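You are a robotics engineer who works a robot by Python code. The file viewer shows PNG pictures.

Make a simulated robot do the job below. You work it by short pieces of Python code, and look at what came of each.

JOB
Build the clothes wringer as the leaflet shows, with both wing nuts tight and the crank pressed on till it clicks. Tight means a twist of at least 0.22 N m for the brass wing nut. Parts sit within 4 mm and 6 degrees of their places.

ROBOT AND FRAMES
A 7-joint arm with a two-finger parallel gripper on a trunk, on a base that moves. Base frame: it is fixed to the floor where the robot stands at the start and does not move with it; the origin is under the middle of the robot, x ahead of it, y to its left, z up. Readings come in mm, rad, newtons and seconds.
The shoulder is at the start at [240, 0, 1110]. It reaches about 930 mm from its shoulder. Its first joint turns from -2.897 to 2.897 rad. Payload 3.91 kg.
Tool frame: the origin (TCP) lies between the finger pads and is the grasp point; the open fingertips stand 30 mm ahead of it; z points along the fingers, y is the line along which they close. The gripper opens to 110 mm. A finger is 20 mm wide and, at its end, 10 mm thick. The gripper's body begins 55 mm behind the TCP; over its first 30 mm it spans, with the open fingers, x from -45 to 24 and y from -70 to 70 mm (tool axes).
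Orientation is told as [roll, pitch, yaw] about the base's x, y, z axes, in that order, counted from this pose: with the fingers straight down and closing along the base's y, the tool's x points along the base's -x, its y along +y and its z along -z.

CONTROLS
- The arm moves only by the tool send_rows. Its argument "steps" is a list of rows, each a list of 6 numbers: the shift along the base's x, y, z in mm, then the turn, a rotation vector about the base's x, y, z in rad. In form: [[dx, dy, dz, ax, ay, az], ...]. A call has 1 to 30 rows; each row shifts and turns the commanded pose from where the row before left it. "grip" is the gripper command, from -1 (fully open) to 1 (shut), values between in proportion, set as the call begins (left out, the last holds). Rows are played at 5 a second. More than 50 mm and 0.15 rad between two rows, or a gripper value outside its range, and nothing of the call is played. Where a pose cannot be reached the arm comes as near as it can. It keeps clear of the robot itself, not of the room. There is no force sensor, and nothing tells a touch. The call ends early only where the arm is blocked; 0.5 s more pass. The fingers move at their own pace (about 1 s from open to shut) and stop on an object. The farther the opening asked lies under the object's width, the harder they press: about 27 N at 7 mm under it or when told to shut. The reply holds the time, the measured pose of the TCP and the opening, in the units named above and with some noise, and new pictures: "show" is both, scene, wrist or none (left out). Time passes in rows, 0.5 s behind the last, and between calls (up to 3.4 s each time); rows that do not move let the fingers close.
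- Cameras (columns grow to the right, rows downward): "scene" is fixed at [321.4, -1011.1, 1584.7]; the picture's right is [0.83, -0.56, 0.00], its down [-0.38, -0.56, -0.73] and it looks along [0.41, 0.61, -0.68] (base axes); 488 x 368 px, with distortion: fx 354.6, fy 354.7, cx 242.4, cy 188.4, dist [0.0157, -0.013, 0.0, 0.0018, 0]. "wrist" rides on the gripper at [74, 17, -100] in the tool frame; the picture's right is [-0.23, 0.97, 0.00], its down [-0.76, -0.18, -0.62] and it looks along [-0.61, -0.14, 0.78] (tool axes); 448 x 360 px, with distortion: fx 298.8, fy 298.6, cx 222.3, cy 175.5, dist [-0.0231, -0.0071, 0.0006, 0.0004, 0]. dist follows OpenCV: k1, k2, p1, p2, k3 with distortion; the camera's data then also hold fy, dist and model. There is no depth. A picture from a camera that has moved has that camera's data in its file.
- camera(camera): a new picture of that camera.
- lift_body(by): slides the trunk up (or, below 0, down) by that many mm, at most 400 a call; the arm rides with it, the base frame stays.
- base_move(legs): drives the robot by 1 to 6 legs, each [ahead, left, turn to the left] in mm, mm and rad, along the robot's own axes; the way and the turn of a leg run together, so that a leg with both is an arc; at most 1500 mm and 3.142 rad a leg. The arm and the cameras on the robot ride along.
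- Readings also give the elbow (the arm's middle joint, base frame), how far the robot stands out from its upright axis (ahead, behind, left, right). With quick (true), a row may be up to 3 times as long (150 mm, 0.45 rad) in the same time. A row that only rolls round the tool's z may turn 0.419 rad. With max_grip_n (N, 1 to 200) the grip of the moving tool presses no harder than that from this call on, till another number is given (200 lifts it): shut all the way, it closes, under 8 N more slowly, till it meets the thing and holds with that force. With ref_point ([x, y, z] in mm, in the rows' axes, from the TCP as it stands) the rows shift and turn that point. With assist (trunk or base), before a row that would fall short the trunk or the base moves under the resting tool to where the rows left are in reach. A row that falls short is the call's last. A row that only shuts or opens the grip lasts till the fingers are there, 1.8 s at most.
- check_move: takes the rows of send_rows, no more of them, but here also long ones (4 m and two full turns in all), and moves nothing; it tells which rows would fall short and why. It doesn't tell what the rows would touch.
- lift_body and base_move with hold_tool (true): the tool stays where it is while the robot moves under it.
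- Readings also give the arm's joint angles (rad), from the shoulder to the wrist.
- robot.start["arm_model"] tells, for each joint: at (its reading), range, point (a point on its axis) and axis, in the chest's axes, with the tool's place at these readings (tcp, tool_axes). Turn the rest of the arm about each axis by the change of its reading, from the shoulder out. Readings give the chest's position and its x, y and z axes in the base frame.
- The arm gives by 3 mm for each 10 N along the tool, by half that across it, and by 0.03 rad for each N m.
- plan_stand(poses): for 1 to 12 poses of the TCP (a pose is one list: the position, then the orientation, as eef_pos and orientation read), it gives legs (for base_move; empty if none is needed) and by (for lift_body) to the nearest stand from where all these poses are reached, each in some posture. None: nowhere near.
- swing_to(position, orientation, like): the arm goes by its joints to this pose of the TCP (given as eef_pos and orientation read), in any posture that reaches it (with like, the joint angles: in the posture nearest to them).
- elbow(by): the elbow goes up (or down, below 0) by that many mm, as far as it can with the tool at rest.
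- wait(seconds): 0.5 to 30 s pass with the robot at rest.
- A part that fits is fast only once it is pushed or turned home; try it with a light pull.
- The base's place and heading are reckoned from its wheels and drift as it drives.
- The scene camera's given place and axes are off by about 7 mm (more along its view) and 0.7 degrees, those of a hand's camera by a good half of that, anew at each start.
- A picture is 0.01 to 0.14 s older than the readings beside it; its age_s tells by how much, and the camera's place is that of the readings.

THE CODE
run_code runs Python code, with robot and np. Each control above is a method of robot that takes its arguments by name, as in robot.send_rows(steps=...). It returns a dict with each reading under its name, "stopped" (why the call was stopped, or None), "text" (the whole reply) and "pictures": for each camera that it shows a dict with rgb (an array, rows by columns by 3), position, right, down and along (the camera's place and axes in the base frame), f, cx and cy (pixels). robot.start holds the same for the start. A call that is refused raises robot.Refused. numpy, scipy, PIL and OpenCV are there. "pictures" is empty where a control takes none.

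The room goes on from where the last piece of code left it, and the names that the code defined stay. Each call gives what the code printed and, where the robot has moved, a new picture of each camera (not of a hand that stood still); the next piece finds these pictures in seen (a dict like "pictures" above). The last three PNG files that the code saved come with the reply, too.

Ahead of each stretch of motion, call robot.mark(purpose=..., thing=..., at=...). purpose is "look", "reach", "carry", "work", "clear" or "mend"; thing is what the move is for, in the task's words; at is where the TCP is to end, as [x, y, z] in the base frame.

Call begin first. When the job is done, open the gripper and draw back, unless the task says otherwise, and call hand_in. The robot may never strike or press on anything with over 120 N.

Request:
begin()

```text
The code runs in /workdir/runs/start0.
t: 0.0
eef_pos: [316.9, -340.3, 1153.8]
orientation: [0.0, 0.0, 0.0]
width: 109.7
joint angles: [0.215, 1.894, 1.033, 2.07, 1.011, 1.848, 0.688]
elbow: [560.1, -104.2, 1242.8]
trunk travel left (down, up): [-625.0, 57.0]
robot x, y, heading: [3.4, 0.2, 0.003]
stands out: [634.0, 340.0, 340.0, 411.0]
chest position: [140.8, 0.1, 1110.2]
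chest axes: [[1.0, 0.0, 0.0], [0.0, 1.0, 0.0], [0.0, 0.0, 1.0]]
at 0 s; pictures: scene, wrist
```

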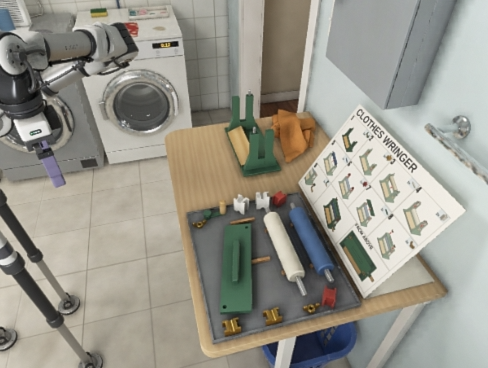

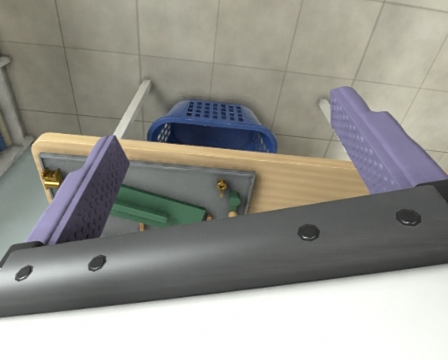

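```python
from PIL import Image
import cv2, json
print(robot.start.keys())
for k,v in robot.start.items():
    if k!='pictures': print(k, v)
for k,p in robot.start['pictures'].items():
    print(k,{a:b for a,b in p.items() if a!='rgb'}, p['rgb'].shape)
def save(img,name,box=None,s=3):
    im=Image.fromarray(img)
    if box: im=im.crop(box)
    im=im.resize((int(im.width*s),int(im.height*s)),Image.LANCZOS)
    im.save(name)
sc=robot.start['pictures']['scene']['rgb']
save(sc,'a.png',(290,95,480,305),5)
save(sc,'b.png',(180,180,370,350),5)
save(sc,'c.png',(200,80,330,200),6)
```

```text
dict_keys(['stopped', 'text', 't', 'eef_pos', 'orientation', 'width', 'joint angles', 'elbow', 'trunk travel left (down, up)', 'robot x, y, heading', 'stands out', 'chest position', 'chest axes', 'pictures', 'arm_model'])
stopped None
text t: 0.0
eef_pos: [316.9, -340.3, 1153.8]
orientation: [0.0, 0.0, 0.0]
width: 109.7
joint angles: [0.215, 1.894, 1.033, 2.07, 1.011, 1.848, 0.688]
elbow: [560.1, -104.2, 1242.8]
trunk travel left (down, up): [-625.0, 57.0]
robot x, y, heading: [3.4, 0.2, 0.003]
stands out: [634.0, 340.0, 340.0, 411.0]
chest position: [140.8, 0.1, 1110.2]
chest axes: [[1.0, 0.0, 0.0], [0.0, 1.0, 0.0], [0.0, 0.0, 1.0]]
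t 0.0
eef_pos [316.9, -340.3, 1153.8]
orientation [0.0, 0.0, 0.0]
width 109.7
joint angles [0.215, 1.894, 1.033, 2.07, 1.011, 1.848, 0.688]
elbow [560.1, -104.2, 1242.8]
trunk travel left (down, up) [-625.0, 57.0]
robot x, y, heading [3.4, 0.2, 0.003]
stands out [634.0, 340.0, 340.0, 411.0]
chest position [140.8, 0.1, 1110.2]
chest axes [[1.0, 0.0, 0.0], [0.0, 1.0, 0.0], [0.0, 0.0, 1.0]]
arm_model {'at': [0.2145, 1.89316, 1.03306, 2.06996, 1.01089, 1.84883, 0.68731], 'range': [[-2.86234, 2.86234], [-1.15192, 2.16421], [-2.56563, 2.56563], [0.03491, 2.56563], [-2.86234, 2.86234], [-2.00713, 2.00713], [-3.00197, 3.00197]], 'point': [[100.0, 0.0, 100.0], [100.0, 0.0, 0.0], [200.1, -21.8, 34.2], [421.6, -101.1, 131.2], [358.9, -191.2, 180.9], [176.9, -340.5, 248.1], [176.9, -340.5, 178.1]], 'axis': [[0.0, 0.0, -1.0], [-0.2129, -0.9771, 0.0], [0.9268, -0.2019, 0.3168], [0.1568, -0.5583, -0.8147], [-0.7434, -0.6098, 0.2748], [0.6342, -0.7732, 0.0], [-0.0003, -0.0003, -1.0]], 'slides': [False, False, False, False, False, False, False], 'tcp': [176.8, -340.5, 43.1], 'tool_axes': [[-1.0, 0.0004, 0.0003], [0.0004, 1.0, -0.0003], [-0.0003, -0.0003, -1.0]]}
scene {'position': array([  321.4, -1011.1,  1584.7]), 'right': array([ 0.8263, -0.5633,  0.    ]), 'down': array([-0.3822, -0.5607, -0.7345]), 'along': array([ 0.4137,  0.6069, -0.6786]), 'f': 354.6, 'cx': 242.4, 'cy': 188.4, 'fy': 354.7, 'dist': array([ 0.0157, -0.013 ,  0.    ,  0.0018,  0.    ]), 'model': 'radial', 'age_s': 0.017} (368, 488, 3)
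wrist {'position': array([ 243.8, -325. , 1254.8]), 'right': array([ 2.273e-01,  9.739e-01, -4.000e-04]), 'down': array([ 0.7617, -0.1775,  0.6231]), 'along': array([ 0.6067, -0.1419, -0.7821]), 'f': 298.8, 'cx': 222.3, 'cy': 175.5, 'fy': 298.6, 'dist': array([-0.0231, -0.0071,  0.0006,  0.0004,  0.    ]), 'model': 'radial', 'age_s': 0.043} (360, 448, 3)
at 0 s; pictures: a.png, b.png, c.png
```

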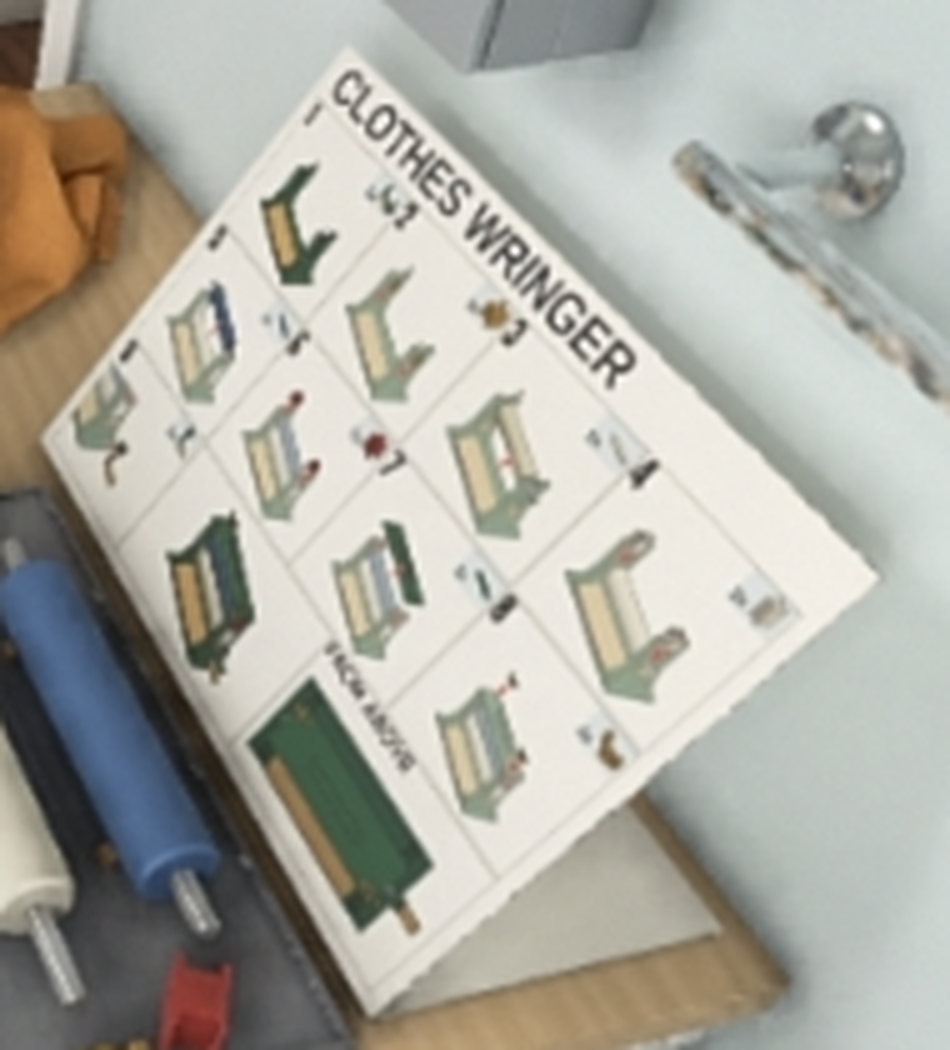

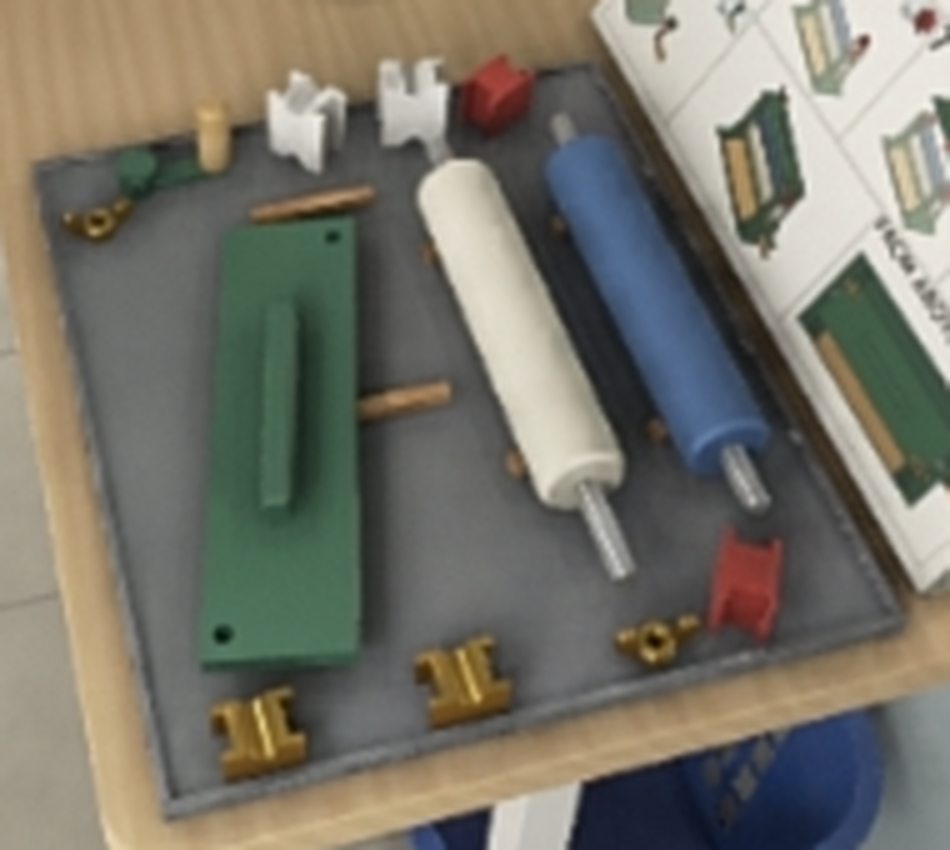

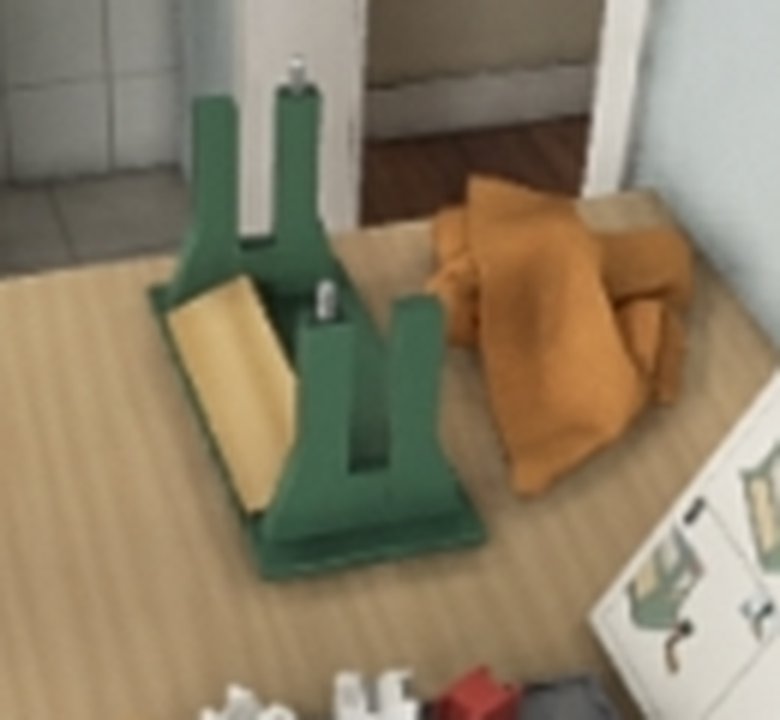

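```python
from scipy.spatial.transform import Rotation as Rot
def grab(cam,n=8):
    ims=[];p=None
    for i in range(n):
        r=robot.camera(camera=cam)
        p=r['pictures'][cam]; ims.append(p['rgb'].astype(np.float32))
    q=dict(p); q['rgb']=np.clip(np.mean(ims,0)+0.5,0,255).astype(np.uint8); q['all']=ims; q['r']={k:v for k,v in r.items() if k!='pictures'}
    return q
def Kof(c): return np.array([[c['f'],0,c['cx']],[0,c['fy'],c['cy']],[0,0,1.]])
def Rof(c):
    R=np.array([c['right'],c['down'],c['along']],float)
    u,s,vt=np.linalg.svd(R); return u@vt
def ray(c,uv):
    p=cv2.undistortPoints(np.array([[uv]],float),Kof(c),np.array(c['dist'],float))[0,0]
    d=Rof(c).T@np.array([p[0],p[1],1.]); return d/np.linalg.norm(d)
def onz(c,uv,z):
    d=ray(c,uv); o=np.array(c['position'],float); return o+d*(z-o[2])/d[2]
def proj(c,P):
    P=np.atleast_2d(np.array(P,float)); X=(P-c['position'])@Rof(c).T
    uv,_=cv2.projectPoints(X,np.zeros(3),np.zeros(3),Kof(c),np.array(c['dist'],float)); return uv[:,0,:]
def tri(obs):
    A=np.zeros((3,3));b=np.zeros(3)
    for c,uv in obs:
        d=ray(c,uv);M=np.eye(3)-np.outer(d,d);A+=M;b+=M@c['position']
    P=np.linalg.solve(A,b)
    return P,[np.round(proj(c,P)[0]-uv,1) for c,uv in obs]
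S0=grab('scene',16); W0=grab('wrist',8)
print(S0['r']['t'])
save(S0['rgb'],'a.png',None,2.5)
save(W0['rgb'],'b.png',(0,100,300,260),4)
save(S0['rgb'],'c.png',(290,95,480,305),5)
```

```text
Traceback (most recent call last):
  File "code2", line 29, in <module>
    print(S0['r']['t'])
          ~~~~~~~^^^^^
KeyError: 't'
at 0 s; pictures: none, as the robot has not moved
```

```python
print(S0['r'])
save(S0['rgb'],'a.png',None,2.5)
save(W0['rgb'],'b.png',(0,100,300,260),4)
save(S0['rgb'],'c.png',(290,95,480,305),5)
print(np.std(np.array(S0['all']),0).mean())
```

```text
{'stopped': None, 'text': 'taken', 'taken': ''}
0.7290697
at 0 s; pictures: a.png, b.png, c.png
```

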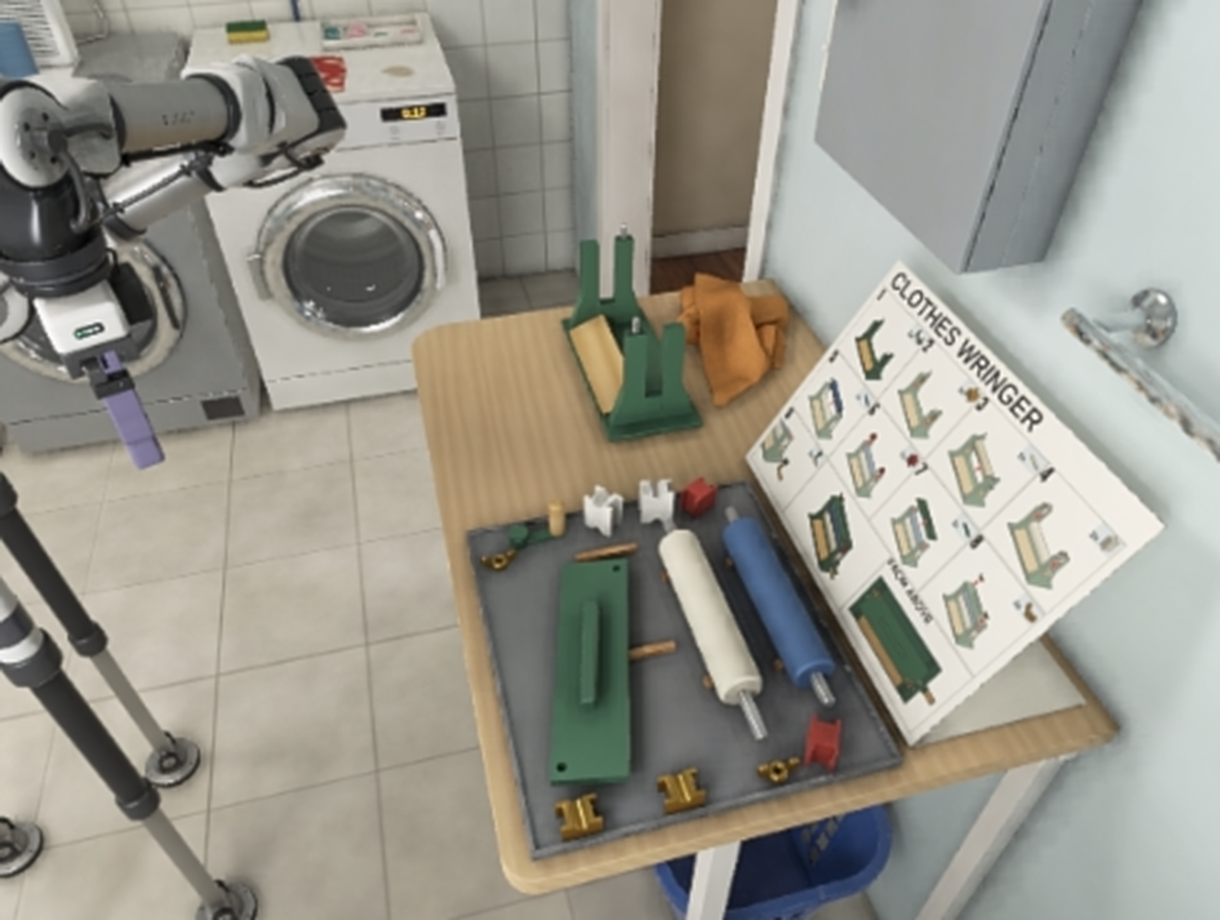

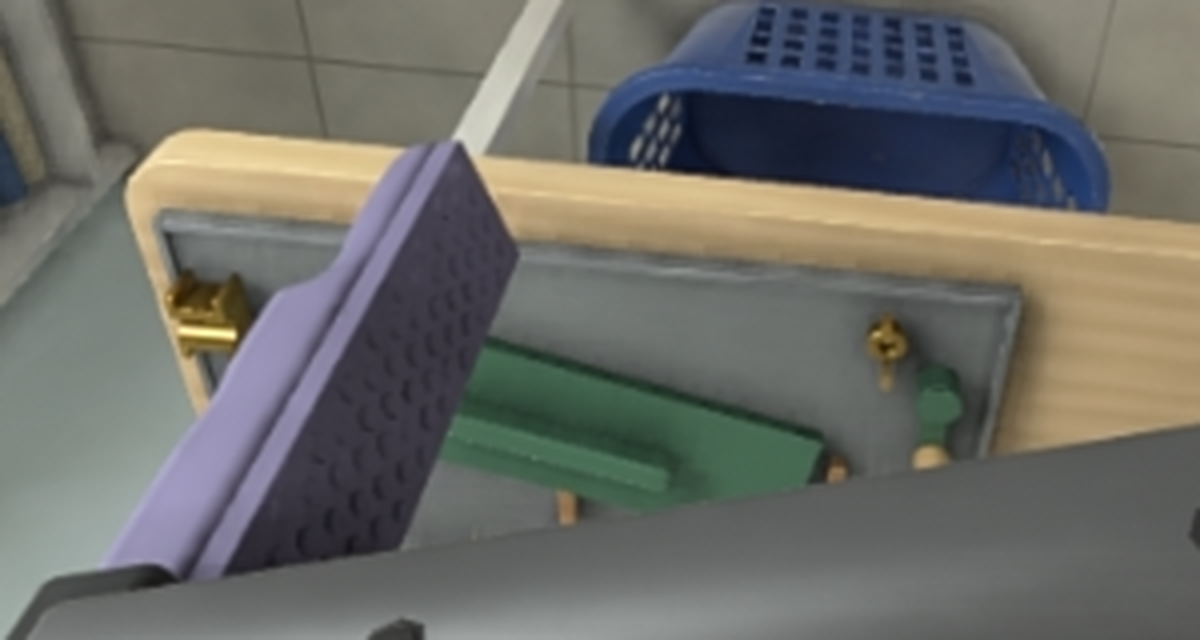

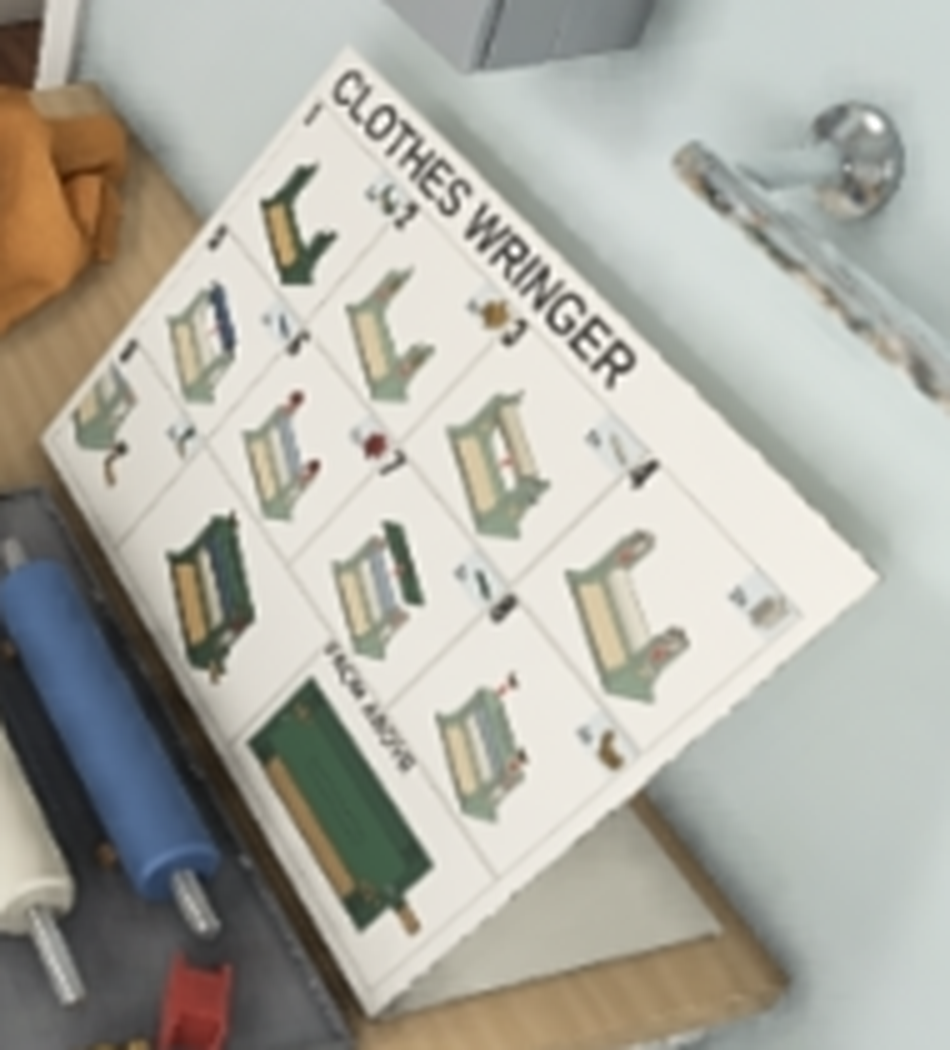

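```python
def px(X,Y,s,box=(0,0)): return (box[0]+X/s-0.5, box[1]+Y/s-0.5)
for a,b in [((468,532),(1020,290)),((533,857),(162,212)),((498,561),(887,343))]:
    print(tri([(S0,px(*a,2.5)),(W0,px(*b,4,(0,100)))]))
src=np.float32([px(348,45,5,(290,95)),px(880,577,5,(290,95)),px(372,1015,5,(290,95)),px(40,437,5,(290,95))])
dst=np.float32([[0,0],[1400,0],[1400,1000],[0,1000]])
H=cv2.getPerspectiveTransform(src,dst)
Image.fromarray(cv2.warpPerspective(S0['rgb'],H,(1400,1000),flags=cv2.INTER_LANCZOS4)).save('a.png')
```

```text
(array([ 580.38209435, -341.45436711,  837.33398738]), [array([-1.,  2.]), array([1.8, 3. ])])
(array([ 455.18282724, -699.41806754,  828.06304803]), [array([-0.7,  0.8]), array([0.7, 1. ])])
(array([ 586.46555763, -405.18020592,  846.37023675]), [array([-0.6,  1.2]), array([1. , 1.8])])
at 0 s; pictures: a.png
```

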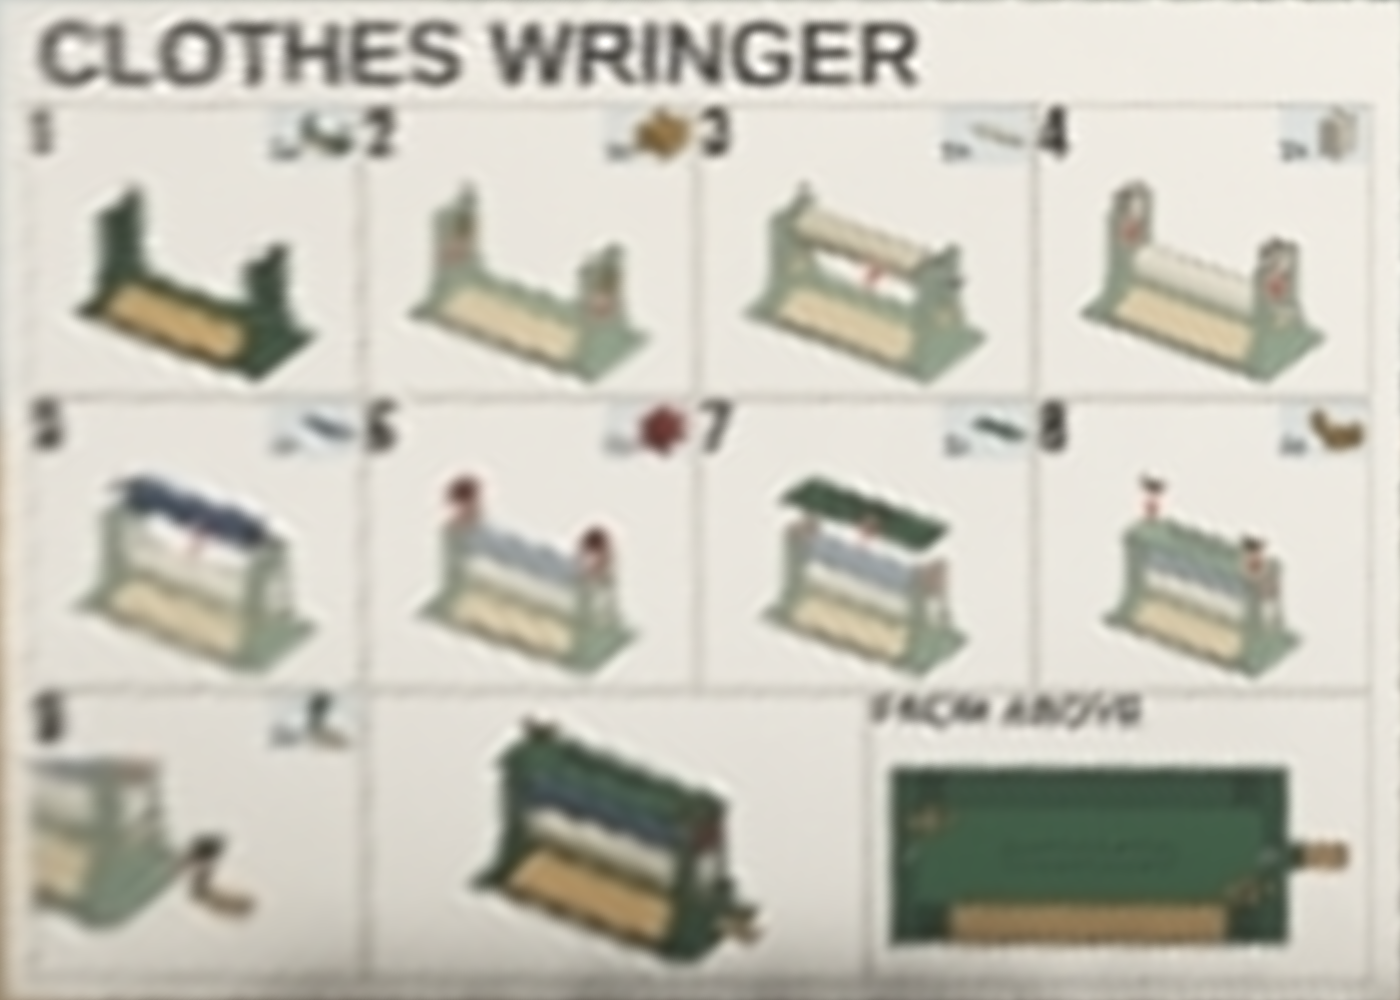

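```python
np.set_printoptions(precision=1,suppress=True,linewidth=160)
ZT=825
b=(180,180)
pts={'brass1':((258,735),840),'brass2':((463,680),840),'nut1':((655,640),835),'nut2':((97,222),835),'red1':((745,585),840),'red2':((497,95),840),
'white1':((305,120),845),'white2':((412,100),845),'crankhub':((137,170),840),'crankhandle':((212,105),870),
'bar_a':((203,660),840),'bar_b':((357,655),840),'bar_c':((355,218),840),'bar_d':((226,228),840),'hole1':((223,634),840),'hole2':((332,237),840),
'wr_a':((622,572),850),'wr_b':((432,145),850),'br_a':((757,503),850),'br_b':((560,120),850),
'tray1':((37,165),830),'tray2':((168,815),830),'tray3':((902,628),830),'tray4':((592,65),830)}
for k,(uv,z) in pts.items(): print(k,onz(S0,px(*uv,5,b),z))
c=(200,80)
for k,(uv,z) in {'f1':((262,578),825),'f2':((487,542),825),'f3':((150,292),835)}.items(): print(k,onz(S0,px(*uv,6,c),z))
for z in [950,975,1000,1025]:
    print(z,[onz(S0,px(*uv,6,c),z) for uv in [(326,315),(296,90),(418,298),(214,98)]])
for k,uv in {'t1':(520,893),'t2':(1118,735),'t3':(770,280),'t4':(415,335),'l1':(748,457),'l2':(910,745)}.items(): print(k,onz(S0,px(*uv,2.5),ZT))
for z in [1050,1100,1150]: print(z,onz(S0,px(898,262,2.5),z),onz(S0,px(1163,527,2.5),z))
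# top view
def ortho(c,z,x0,x1,y0,y1,s=1.5):
    # picture: up = +x, left = +y
    xs=np.arange(x1,x0,-1/s); ys=np.arange(y1,y0,-1/s)
    X,Y=np.meshgrid(xs,ys,indexing='ij'); P=np.stack([X,Y,np.full_like(X,z)],-1).reshape(-1,3)
    uv=proj(c,P).reshape(X.shape+(2,)).astype(np.float32)
    return cv2.remap(c['rgb'],uv[...,0],uv[...,1],cv2.INTER_CUBIC)
Image.fromarray(ortho(S0,828,350,1300,-950,150,1)).save('a.png')
```

```text
brass1 [ 505.8 -696.6  840. ]
brass2 [ 595.1 -726.7  840. ]
nut1 [ 681.2 -758.6  835. ]
nut2 [ 594.6 -393.2  835. ]
red1 [ 732.1 -763.1  840. ]
red2 [ 840.8 -443.6  840. ]
white1 [ 730.9 -400.4  845. ]
white2 [ 792.9 -422.4  845. ]
crankhub [ 631.2 -375.4  840. ]
crankhandle [ 679.8 -381.   870. ]
bar_a [ 504.3 -653.5  840. ]
bar_b [ 562.9 -690.4  840. ]
bar_c [ 713.6 -476.   840. ]
bar_d [ 649.9 -441.6  840. ]
hole1 [ 518.5 -647.8  840. ]
hole2 [ 695.  -480.3  840. ]
wr_a [ 684.5 -729.9  850. ]
wr_b [ 777.2 -462.4  850. ]
br_a [ 762.1 -738.3  850. ]
br_b [ 851.1 -488.3  850. ]
tray1 [ 589.1 -330.5  830. ]
tray2 [ 457.4 -700.4  830. ]
tray3 [ 781.8 -816.1  830. ]
tray4 [ 912.9 -448.3  830. ]
f1 [ 820.9 -282.9  825. ]
f2 [ 941.8 -328.1  825. ]
f3 [912.7 -22.3 835. ]
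950 [array([ 887.4, -245.3,  950. ]), array([1015.5,  -34.8,  950. ]), array([ 937.5, -260. ,  950. ]), array([968.3, -14.7, 950. ])]
975 [array([ 865.1, -275.5,  975. ]), array([988.1, -73.3, 975. ]), array([ 913.3, -289.6,  975. ]), array([942.8, -54. , 975. ])]
1000 [array([ 842.8, -305.7, 1000. ]), array([ 960.8, -111.7, 1000. ]), array([ 889. , -319.2, 1000. ]), array([ 917.3,  -93.2, 1000. ])]
1025 [array([ 820.5, -335.8, 1025. ]), array([ 933.4, -150.2, 1025. ]), array([ 864.7, -348.7, 1025. ]), array([ 891.8, -132.5, 1025. ])]
t1 [ 433.5 -717.1  825. ]
t2 [ 978.2 -909.4  825. ]
t3 [1268.4  -97.2  825. ]
t4 [716.2  86.  825. ]
l1 [ 950.3 -409.7  825. ]
l2 [ 806.8 -806.2  825. ]
1050 [1140.7 -423.  1050. ] [ 989.6 -847.  1050. ]
1100 [1064.1 -478.  1100. ] [ 927.2 -862.4 1100. ]
1150 [ 987.5 -533.  1150. ] [ 864.7 -877.7 1150. ]
at 0 s; pictures: a.png
```

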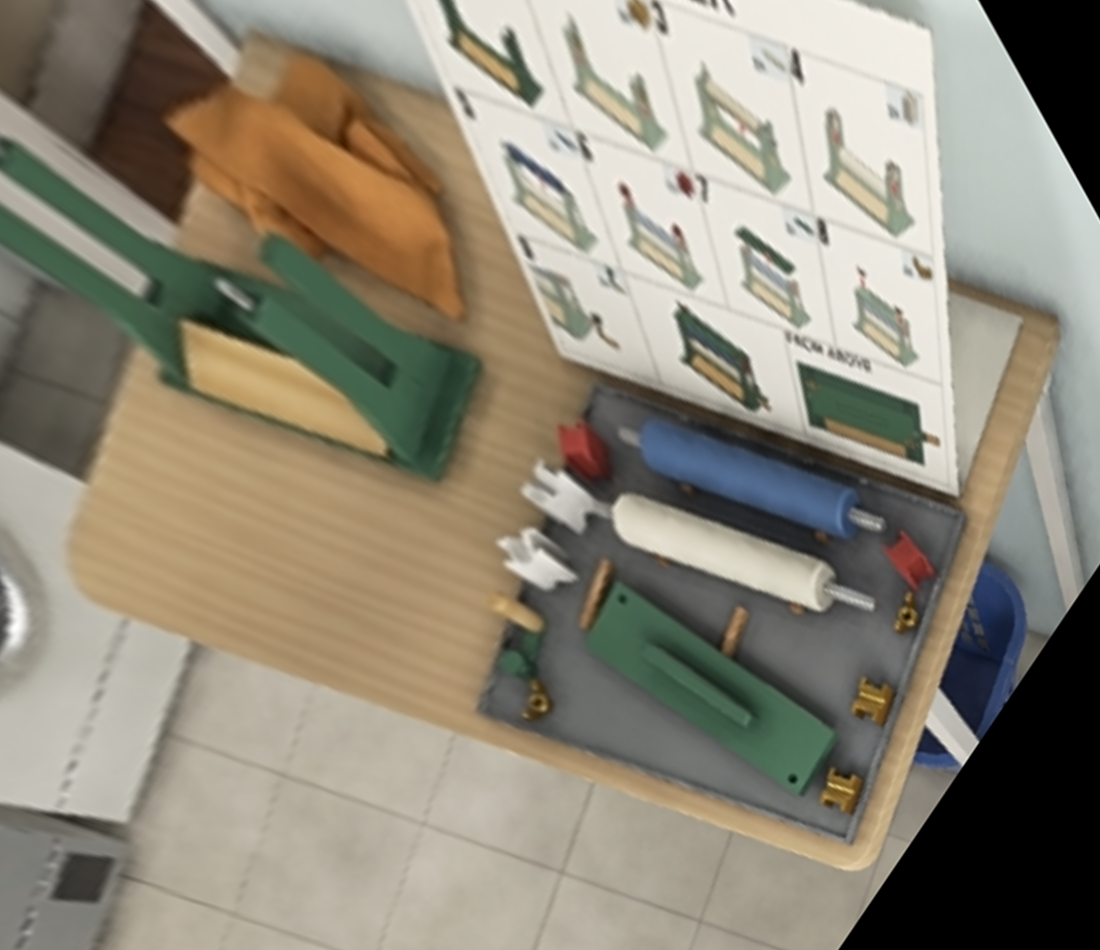

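```python
th=np.arctan2(-(716.2-433.5),86+717.1); print(np.degrees(th))
U=np.array([np.cos(th),np.sin(th),0]);V=np.array([-np.sin(th),np.cos(th),0]);Z=np.array([0,0,1.])
def toT(P): P=np.array(P,float); return np.stack([P@U,P@V,P[...,2]],-1)
def frT(u,v,z): return u*U+v*V+z*Z
for uv in [(172,762),(228,905),(15,850)]: print('foot',onz(S0,px(*uv,2.5),10))
def onplane(c,uv,n,d):
    r=ray(c,uv);o=c['position'];return o+r*(d-o@n)/(r@n)
P=onplane(S0,px(1045,262,2.5),U,1235);print('cab wall',toT(P))
for uv in [(817,140),(962,272)]: print('cab',toT(onz(S0,px(*uv,2.5),P[2])))
print('hook',toT(onplane(S0,px(1155,315,2.5),U,1235)))
for uv in [(898,262),(1163,527)]:
    for u in [1120,1150,1180]: print('leaf top',toT(onplane(S0,px(*uv,2.5),U,u)))
for k,(uv,z) in pts.items(): print(k,toT(onz(S0,px(*uv,5,b),z)))
print('basket',toT(onz(W0,(210,100),0)),'leg',toT(onz(W0,(147,82),0)),toT(onz(W0,(323,102),0)))
```

```text
-19.392627115978
foot [122.  190.2  10. ]
foot [ 130.8 -137.5   10. ]
foot [-156.   172.4   10. ]
cab wall [1235.  -221.8 1156.8]
cab [1148.3   99.3 1156.8]
cab [1149.5 -217.8 1156.8]
hook [1235.  -356.8 1181.6]
leaf top [1120.  -158.4 1139.3]
leaf top [1150.  -115.4 1111.5]
leaf top [1180.   -72.5 1083.8]
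leaf top [1120.  -532.4 1138. ]
leaf top [1150.  -512.7 1110.1]
leaf top [1180.  -493.1 1082.3]
brass1 [ 708.4 -489.2  840. ]
brass2 [ 802.6 -487.9  840. ]
nut1 [ 894.5 -489.3  835. ]
nut2 [ 691.4 -173.4  835. ]
red1 [ 944.  -476.7  840. ]
red2 [ 940.4 -139.3  840. ]
white1 [ 822.4 -135.   845. ]
white2 [ 888.1 -135.1  845. ]
crankhub [ 720.  -144.5  840. ]
crankhandle [ 767.8 -133.7  870. ]
bar_a [ 692.7 -449.   840. ]
bar_b [ 760.3 -464.4  840. ]
bar_c [ 831.1 -212.1  840. ]
bar_d [ 759.7 -200.8  840. ]
hole1 [ 704.2 -438.9  840. ]
hole2 [ 815.  -222.3  840. ]
wr_a [ 888.  -461.2  850. ]
wr_b [ 886.6 -178.1  850. ]
br_a [ 964.  -443.4  850. ]
br_b [ 964.9 -178.   850. ]
tray1 [ 665.4 -116.1  830. ]
tray2 [ 664.  -508.8  830. ]
tray3 [1008.5 -510.2  830. ]
tray4 [1009.9 -119.7  830. ]
basket [ 907.8 -219.1    0. ] leg [ 854.1 -496.3    0. ] [860.9 287.4   0. ]
at 0 s; pictures: none, as the robot has not moved
```

```python
tgt=frT(160,-90,0)[:2]-np.array([3.4,0.2]); a=th-0.003
M=np.array([[np.sin(a),-(1-np.cos(a))],[1-np.cos(a),np.sin(a)]])/a
leg=np.linalg.solve(M,tgt); print(tgt,leg)
robot.mark(purpose="reach",thing="brass bearing",at=[float(x) for x in frT(708,-489,865)])
r=robot.base_move(legs=[[float(leg[0]),float(leg[1]),float(a)]])
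print(r['text']); print(toT(r['eef_pos']))
```

```text
[ 117.6 -138.2] [ 140.1 -116.8]
t: 1.9
eef_pos: [300.1, -565.1, 1152.5]
orientation: [-0.001, 0.0, -0.346]
width: 109.7
joint angles: [0.215, 1.894, 1.033, 2.07, 1.011, 1.848, 0.688]
elbow: [611.1, -421.1, 1242.6]
trunk travel left (down, up): [-625.0, 57.0]
robot x, y, heading: [115.2, -134.6, -0.348]
stands out: [634.0, 340.0, 340.0, 411.0]
chest position: [248.2, -184.4, 1110.0]
chest axes: [[0.9407, -0.3392, -0.0003], [0.3392, 0.9407, 0.0002], [0.0002, -0.0003, 1.0]]
[ 470.7 -433.4 1152.5]
at 2 s; pictures: scene, wrist
```

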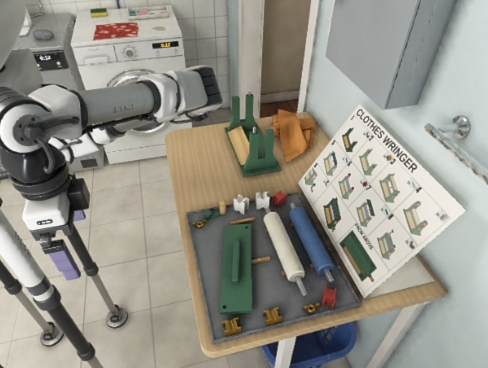

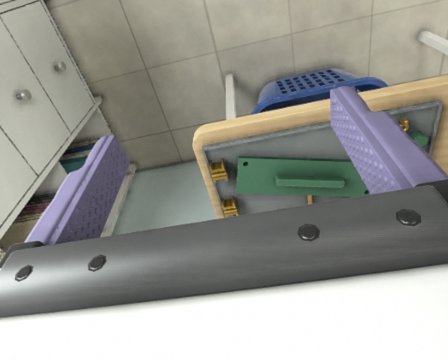

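```python
from scipy.spatial.transform import Slerp
R0=np.diag([-1.,1,-1])
def Rori(o): return Rot.from_euler('xyz',o).as_matrix()@R0
def oriR(R): return Rot.from_matrix(R@R0).as_euler('xyz')
TB=np.array([U,V,Z]).T   # table->base
def Rdown(psi_deg): return Rori([0,0,th+np.radians(psi_deg)])
st={'p':np.array(r['eef_pos'],float),'R':Rori(r['orientation']),'r':r}
def gw(w): return float(np.clip(1-2*w/110.,-1,1))
def path_rows(way,vmax=40.,wmax=0.13,blend=40.,ease=True,p0=None,Rs=None):
    # way: list of (pos base, R or None)
    P=[st['p'] if p0 is None else p0];RR=[st['R'] if Rs is None else Rs]
    for p,R in way: P.append(np.array(p,float));RR.append(RR[-1] if R is None else R)
    # dense sampling, cost in rows
    dp=[];dq=[];cost=[]
    for i in range(len(P)-1):
        rv=Rot.from_matrix(RR[i+1]@RR[i].T).as_rotvec()
        cost.append(max(np.linalg.norm(P[i+1]-P[i])/vmax,np.linalg.norm(rv)/wmax,1e-6)); dq.append(rv)
    cum=np.concatenate([[0],np.cumsum(cost)]); rvs=np.vstack([np.zeros(3),np.cumsum(dq,0)])
    def pose(s):
        i=min(np.searchsorted(cum,s,side='right')-1,len(cost)-1); f=(s-cum[i])/cost[i]
        return P[i]+f*(P[i+1]-P[i]), Rot.from_rotvec(f*dq[i]).as_matrix()@RR[i]
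    def posb(s):
        p,R=pose(s)
        for k in range(1,len(P)-1):
            h=min(blend/vmax,cost[k-1]/2,cost[k]/2)
            if abs(s-cum[k])<h:
                t=(s-cum[k]+h)/(2*h); a=pose(cum[k]-h)[0]; c=pose(cum[k]+h)[0]
                p=(1-t)**2*a+2*t*(1-t)*P[k]+t*t*c
        return p,R
    T=cum[-1]
    n=max(1,int(np.ceil(T+ (1.0 if ease and T>1.2 else 0))))
    w=np.ones(n)
    if ease and n>=3: w[0]=0.5;w[-1]=0.5
    ss=np.concatenate([[0],np.cumsum(w)/w.sum()*T]); ss[-1]=T
    poses=[posb(s) for s in ss]; rows=[]
    for (p1,R1),(p2,R2) in zip(poses[:-1],poses[1:]):
        rows.append([float(x) for x in np.concatenate([p2-p1,Rot.from_matrix(R2@R1.T).as_rotvec()])])
    return rows,poses[-1]
def report(r):
    p=np.array(r['eef_pos']);R=Rori(r['orientation'])
    print('t',r['t'],'TCP(T)',toT(p),'err(T)',toT(p-st['p']),'roterr',np.round(toT(np.degrees(Rot.from_matrix(R@st['R'].T).as_rotvec())),2).tolist(),'w',r['width'],'stop',r['stopped'],'q',r['joint angles'],'elbow',toT(r['elbow']))
def send(rows,end=None,**kw):
    for i in range(0,len(rows),30):
        r=robot.send_rows(steps=rows[i:i+30],**kw)
        for row in rows[i:i+30]:
            st['p']=st['p']+np.array(row[:3]); st['R']=Rot.from_rotvec(row[3:]).as_matrix()@st['R']
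        st['r']=r
        if r['stopped']:
            print('STOPPED',r['text']); break
    report(r); return r
def go(way,grip=None,vmax=40.,wmax=0.13,blend=40.,ease=True,check=True,**kw):
    rows,end=path_rows([(frT(*p),R) for p,R in way],vmax,wmax,blend,ease)
    if grip is not None: kw['grip']=grip
    return send(rows,**kw)
def chk(way,**kw):
    rows,end=path_rows([(frT(*p),R) for p,R in way],**kw)
    print(len(rows),robot.check_move(steps=rows[:30])['text'])
PICS={}
def snap(name,n=4):
    c=grab('wrist',n); c.pop('all'); c['tcp']=np.array(st['r']['eef_pos']); c['Rt']=Rori(st['r']['orientation']); c['cmd_p']=st['p'].copy(); c['cmd_R']=st['R'].copy(); c['w']=st['r']['width']; PICS[name]=c; return c
snap('w1')
chk([((640,-480,1010),Rdown(0)),((708,-489,865),None)])
robot.mark(purpose="reach",thing="brass bearing",at=[float(x) for x in frT(708,-489,865)])
go([((660,-478,1010),Rdown(0))],grip=gw(70))
c=snap('w2'); save(c['rgb'],'a.png',(0,0,448,260),3)
print(c['position'],c['tcp'])
```

```text
11 every row is in reach
t 4.6 TCP(T) [ 659.3 -477.5 1011.8] err(T) [-0.7  0.5  1.8] roterr [0.0, 0.17, -0.03] w 69.9 stop None q [0.002, 1.735, 1.414, 1.887, 1.361, 1.667, 1.222] elbow [ 749.8 -130.  1175.4]
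[ 400.7 -629.3 1112.4] [ 463.4 -669.3 1011.8]
at 5 s; pictures: scene, wrist, a.png
```

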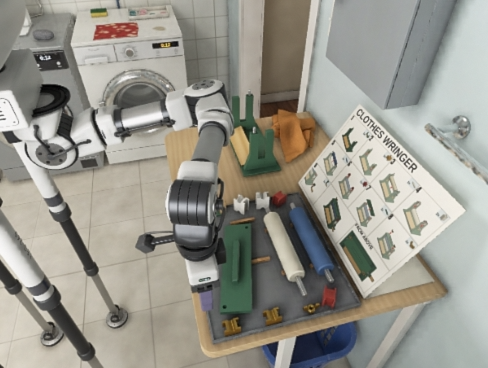

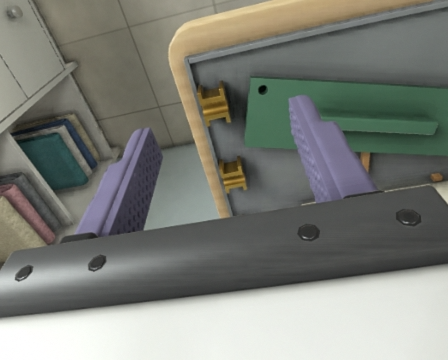

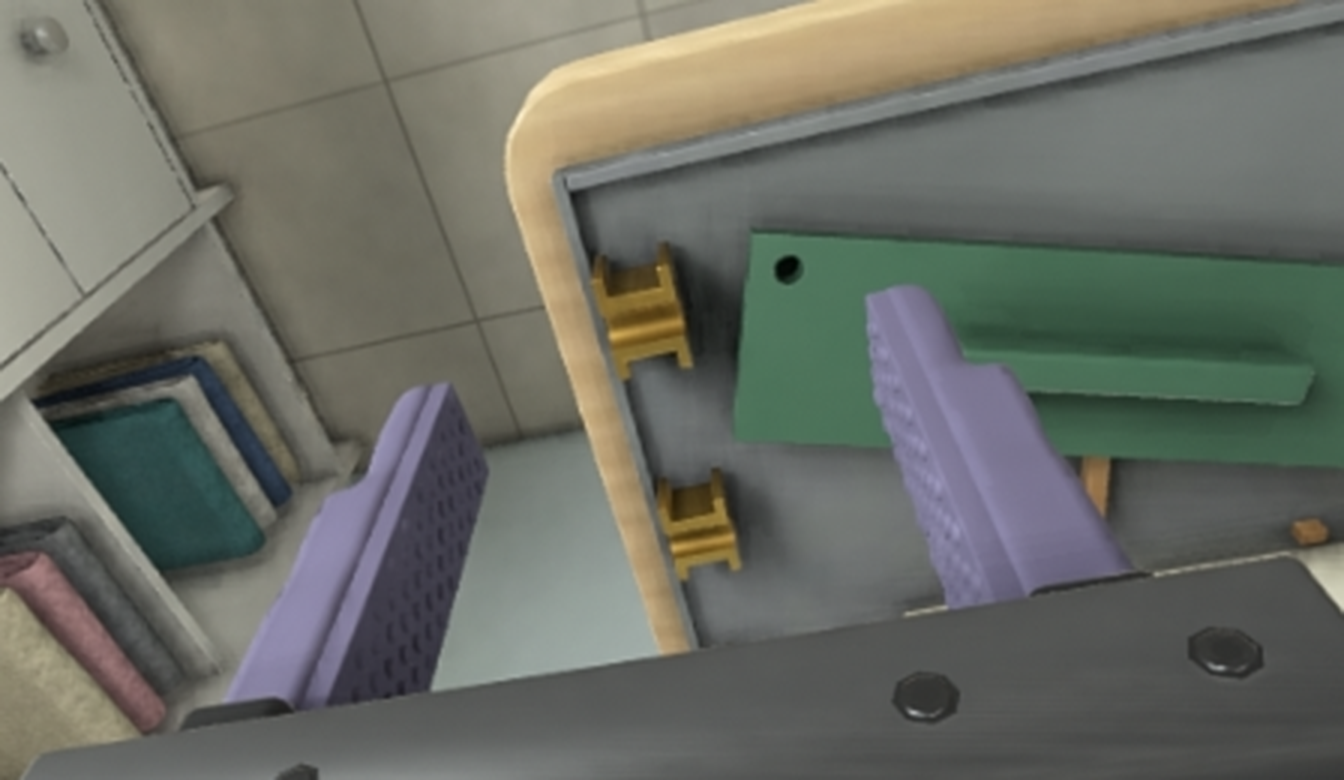

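```python
def zoom(c,name,box,s,grid=10):
    im=Image.fromarray(c['rgb'] if isinstance(c,dict) else c).crop(box); im=im.resize((im.width*s,im.height*s),Image.BICUBIC)
    from PIL import ImageDraw
    d=ImageDraw.Draw(im)
    if grid:
        for x in range((box[0]//grid+1)*grid,box[2],grid):
            X=(x-box[0]+0.5)*s; d.line([X,0,X,8],fill=(255,255,0)); d.text((X+2,8),str(x),fill=(255,255,0))
        for y in range((box[1]//grid+1)*grid,box[3],grid):
            Y=(y-box[1]+0.5)*s; d.line([0,Y,8,Y],fill=(255,255,0)); d.text((10,Y-5),str(y),fill=(255,255,0))
    if name: im.save(name)
    return im
zoom(PICS['w1'],'a.png',(185,125,285,225),10)
zoom(PICS['w2'],'b.png',(175,45,285,155),9)
```

```text
at 5 s; pictures: a.png, b.png
```

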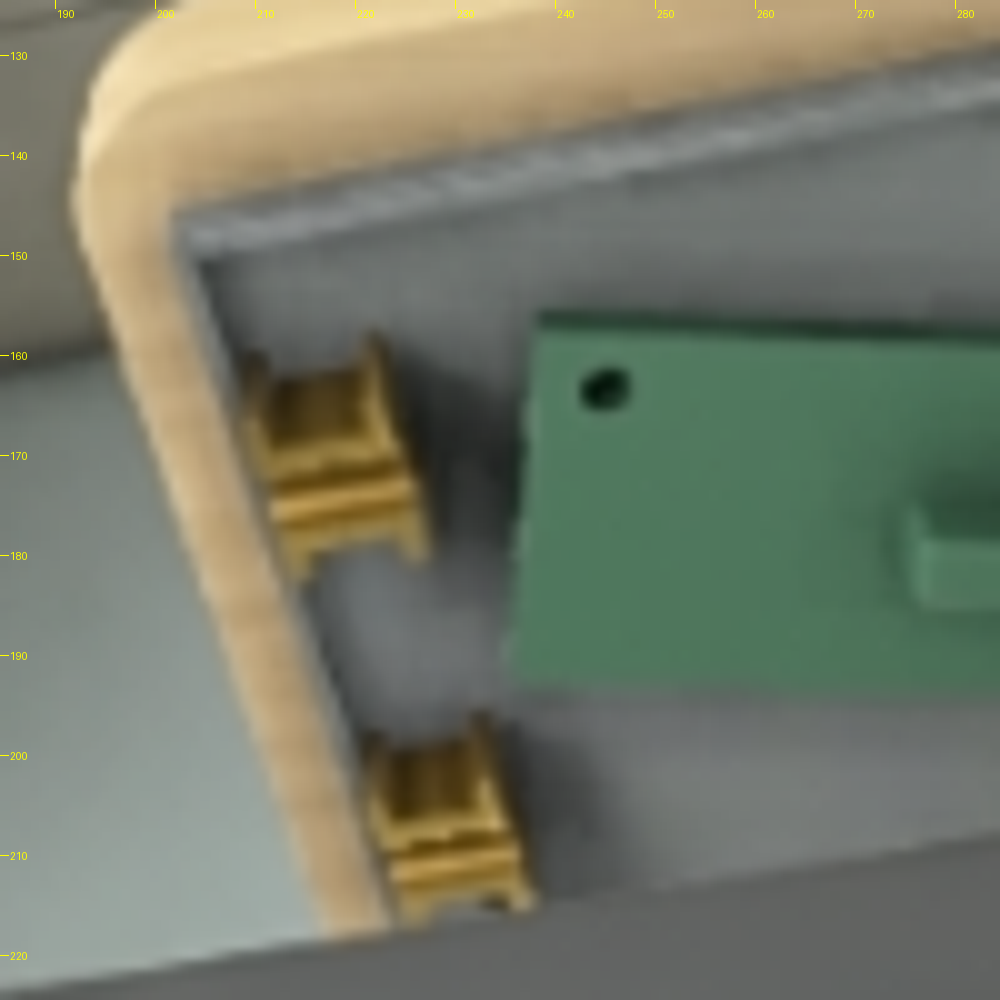

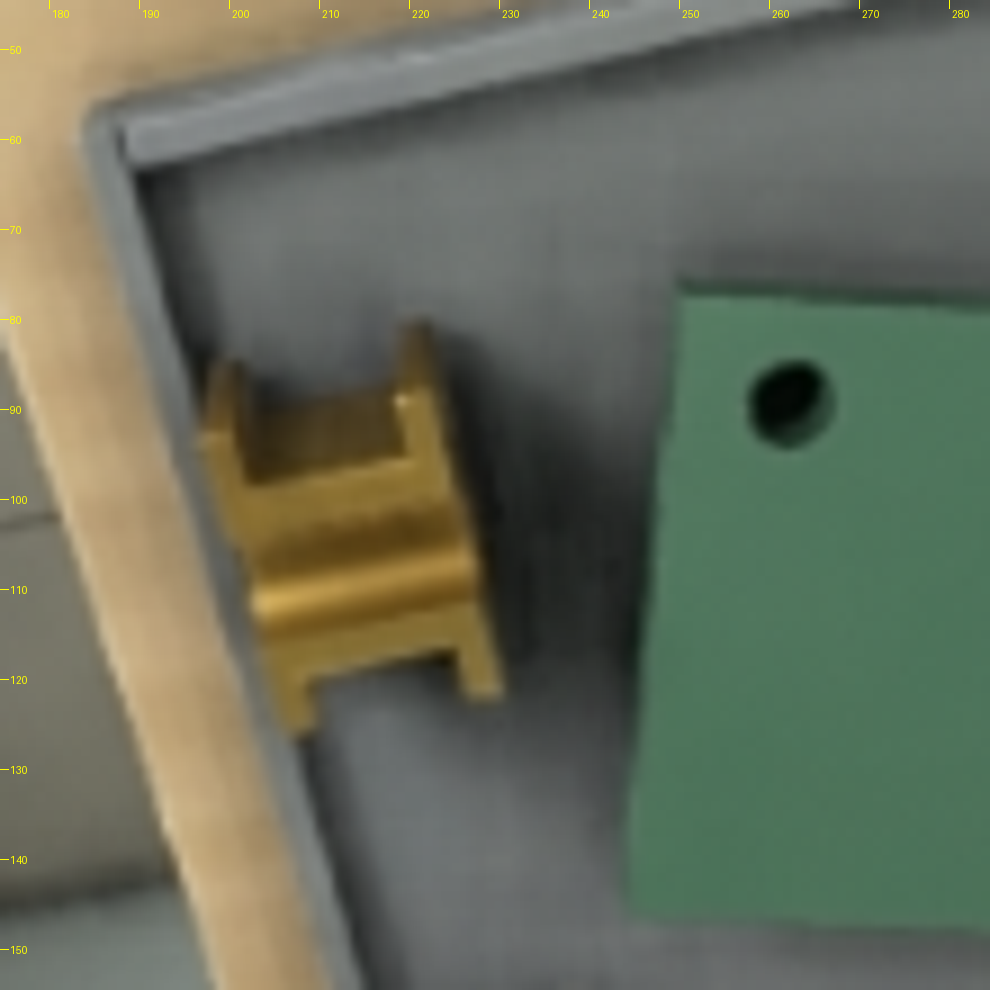

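```python
w1,w2=PICS['w1'],PICS['w2']
A=lambda X,Y:px(X,Y,10,(185,125)); B=lambda X,Y:px(X,Y,9,(175,45))
for n,a,b2,s in [('hole',A(606,389),B(792,404),px(223,634,5,(180,180))),('barc1',A(537,330),B(680,295),px(203,660,5,(180,180))),('barc2',A(510,680),B(627,912),px(357,655,5,(180,180))),
  ('br_c1',A(430,560),B(504,697),None),('br_c2',A(292,582),B(289,741),None),('br_b1',A(380,332),B(428,320),None),('tray',A(200,255),B(135,172),None)]:
    P,e=tri([(w1,a),(w2,b2)]); print(n,toT(P),e)
    if s: P,e=tri([(S0,s),(w2,b2)]); print('   scene',toT(P),e)
for z in [845,850,855]:
    print(z,[toT(onz(w2,B(*q),z))[:2] for q in [(200,432),(432,385),(504,697),(289,741),(246,485),(410,457),(455,650),(312,678)]])
```

```text
hole [ 711.5 -448.1  823.1] [array([0.1, 0. ]), array([-0.2, -0. ])]
   scene [ 701.  -447.9  853. ] [array([-0.7,  0.9]), array([1.9, 2.1])]
barc1 [ 697.3 -457.9  821.1] [array([-0.1, -0. ]), array([0.1, 0. ])]
   scene [ 689.2 -456.7  850.5] [array([-1. ,  1.2]), array([2.3, 2.9])]
barc2 [ 768.9 -478.   830.6] [array([0.1, 0. ]), array([-0.2, -0. ])]
   scene [ 755.5 -474.7  855.6] [array([-0.7,  1.2]), array([2. , 1.9])]
br_c1 [ 736.  -486.3  831.2] [array([-0., -0.]), array([0.1, 0. ])]
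br_c2 [ 737.4 -512.8  828.4] [array([-0.,  0.]), array([ 0.1, -0. ])]
br_b1 [ 696.7 -486.2  813.1] [array([-0., -0.]), array([0.1, 0. ])]
tray [ 673.2 -513.5  813.1] [array([-0.2,  0. ]), array([ 0.4, -0.1])]
845 [array([ 691.2, -509.4]), array([ 691.8, -484.7]), array([ 728.7, -485.1]), array([ 728.6, -509.8]), array([ 698. , -506.3]), array([ 698.9, -488.7]), array([ 721.8, -489.1]), array([ 721.5, -505.3])]
850 [array([ 689.3, -508.5]), array([ 689.8, -484.3]), array([ 726. , -484.6]), array([ 725.9, -508.8]), array([ 695.9, -505.4]), array([ 696.8, -488.2]), array([ 719.3, -488.5]), array([ 719. , -504.4])]
855 [array([ 687.3, -507.6]), array([ 687.8, -483.8]), array([ 723.4, -484.1]), array([ 723.3, -507.9]), array([ 693.8, -504.6]), array([ 694.7, -487.7]), array([ 716.7, -488. ]), array([ 716.5, -503.6])]
at 5 s; pictures: none, as the robot has not moved
```

```python
from PIL import ImageDraw
def overlay(c,name,box,s,lines=(),points=(),grid=10,col=(255,0,0)):
    im=zoom(c,None,box,s,grid); d=ImageDraw.Draw(im)
    f=lambda uv:((uv[0]-box[0]+0.5)*s,(uv[1]-box[1]+0.5)*s)
    for L in lines:
        L=np.array(L,float); Q=np.concatenate([np.linspace(a,b,6) for a,b in zip(L[:-1],L[1:])])
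        d.line([f(q) for q in proj(c,Q)],fill=col,width=1)
    for P in points:
        x,y=f(proj(c,P)[0]); d.ellipse([x-3,y-3,x+3,y+3],outline=(0,255,255))
    if name: im.save(name)
    return im
def fingers(c,w=None):
    w=c['w'] if w is None else w; L=[]
    for sg in (-1,1):
        L.append([c['tcp']+c['Rt']@np.array(p) for p in [(10,sg*w/2,-20),(10,sg*w/2,30),(-10,sg*w/2,30),(-10,sg*w/2,-20)]])
    return L
for n in ['w1','w2']:
    c=PICS[n]; print(c['Rt'].T@(c['position']-c['tcp']), np.round(Rof(c)@c['Rt'],4).tolist())
a=overlay(w2,None,(100,110,180,200),8,fingers(w2)); b_=overlay(w2,None,(270,80,350,170),8,fingers(w2))
def hcat(ims,name):
    W=sum(i.width for i in ims);Hh=max(i.height for i in ims);o=Image.new('RGB',(W,Hh));x=0
    for i in ims:o.paste(i,(x,0));x+=i.width
    o.save(name)
hcat([a,b_],'a.png')
hcat([overlay(w1,None,(70,120,150,210),8,fingers(w1)),overlay(w1,None,(310,70,390,160),8,fingers(w1))],'b.png')
```

```text
[  74.6   18.7 -100.8] [[-0.2273, 0.9738, -0.0011], [-0.7623, -0.1786, -0.6221], [-0.606, -0.1406, 0.783]]
[  72.7   16.9 -100.4] [[-0.2261, 0.9741, -0.0009], [-0.7613, -0.1773, -0.6237], [-0.6077, -0.1403, 0.7817]]
at 5 s; pictures: a.png, b.png
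```

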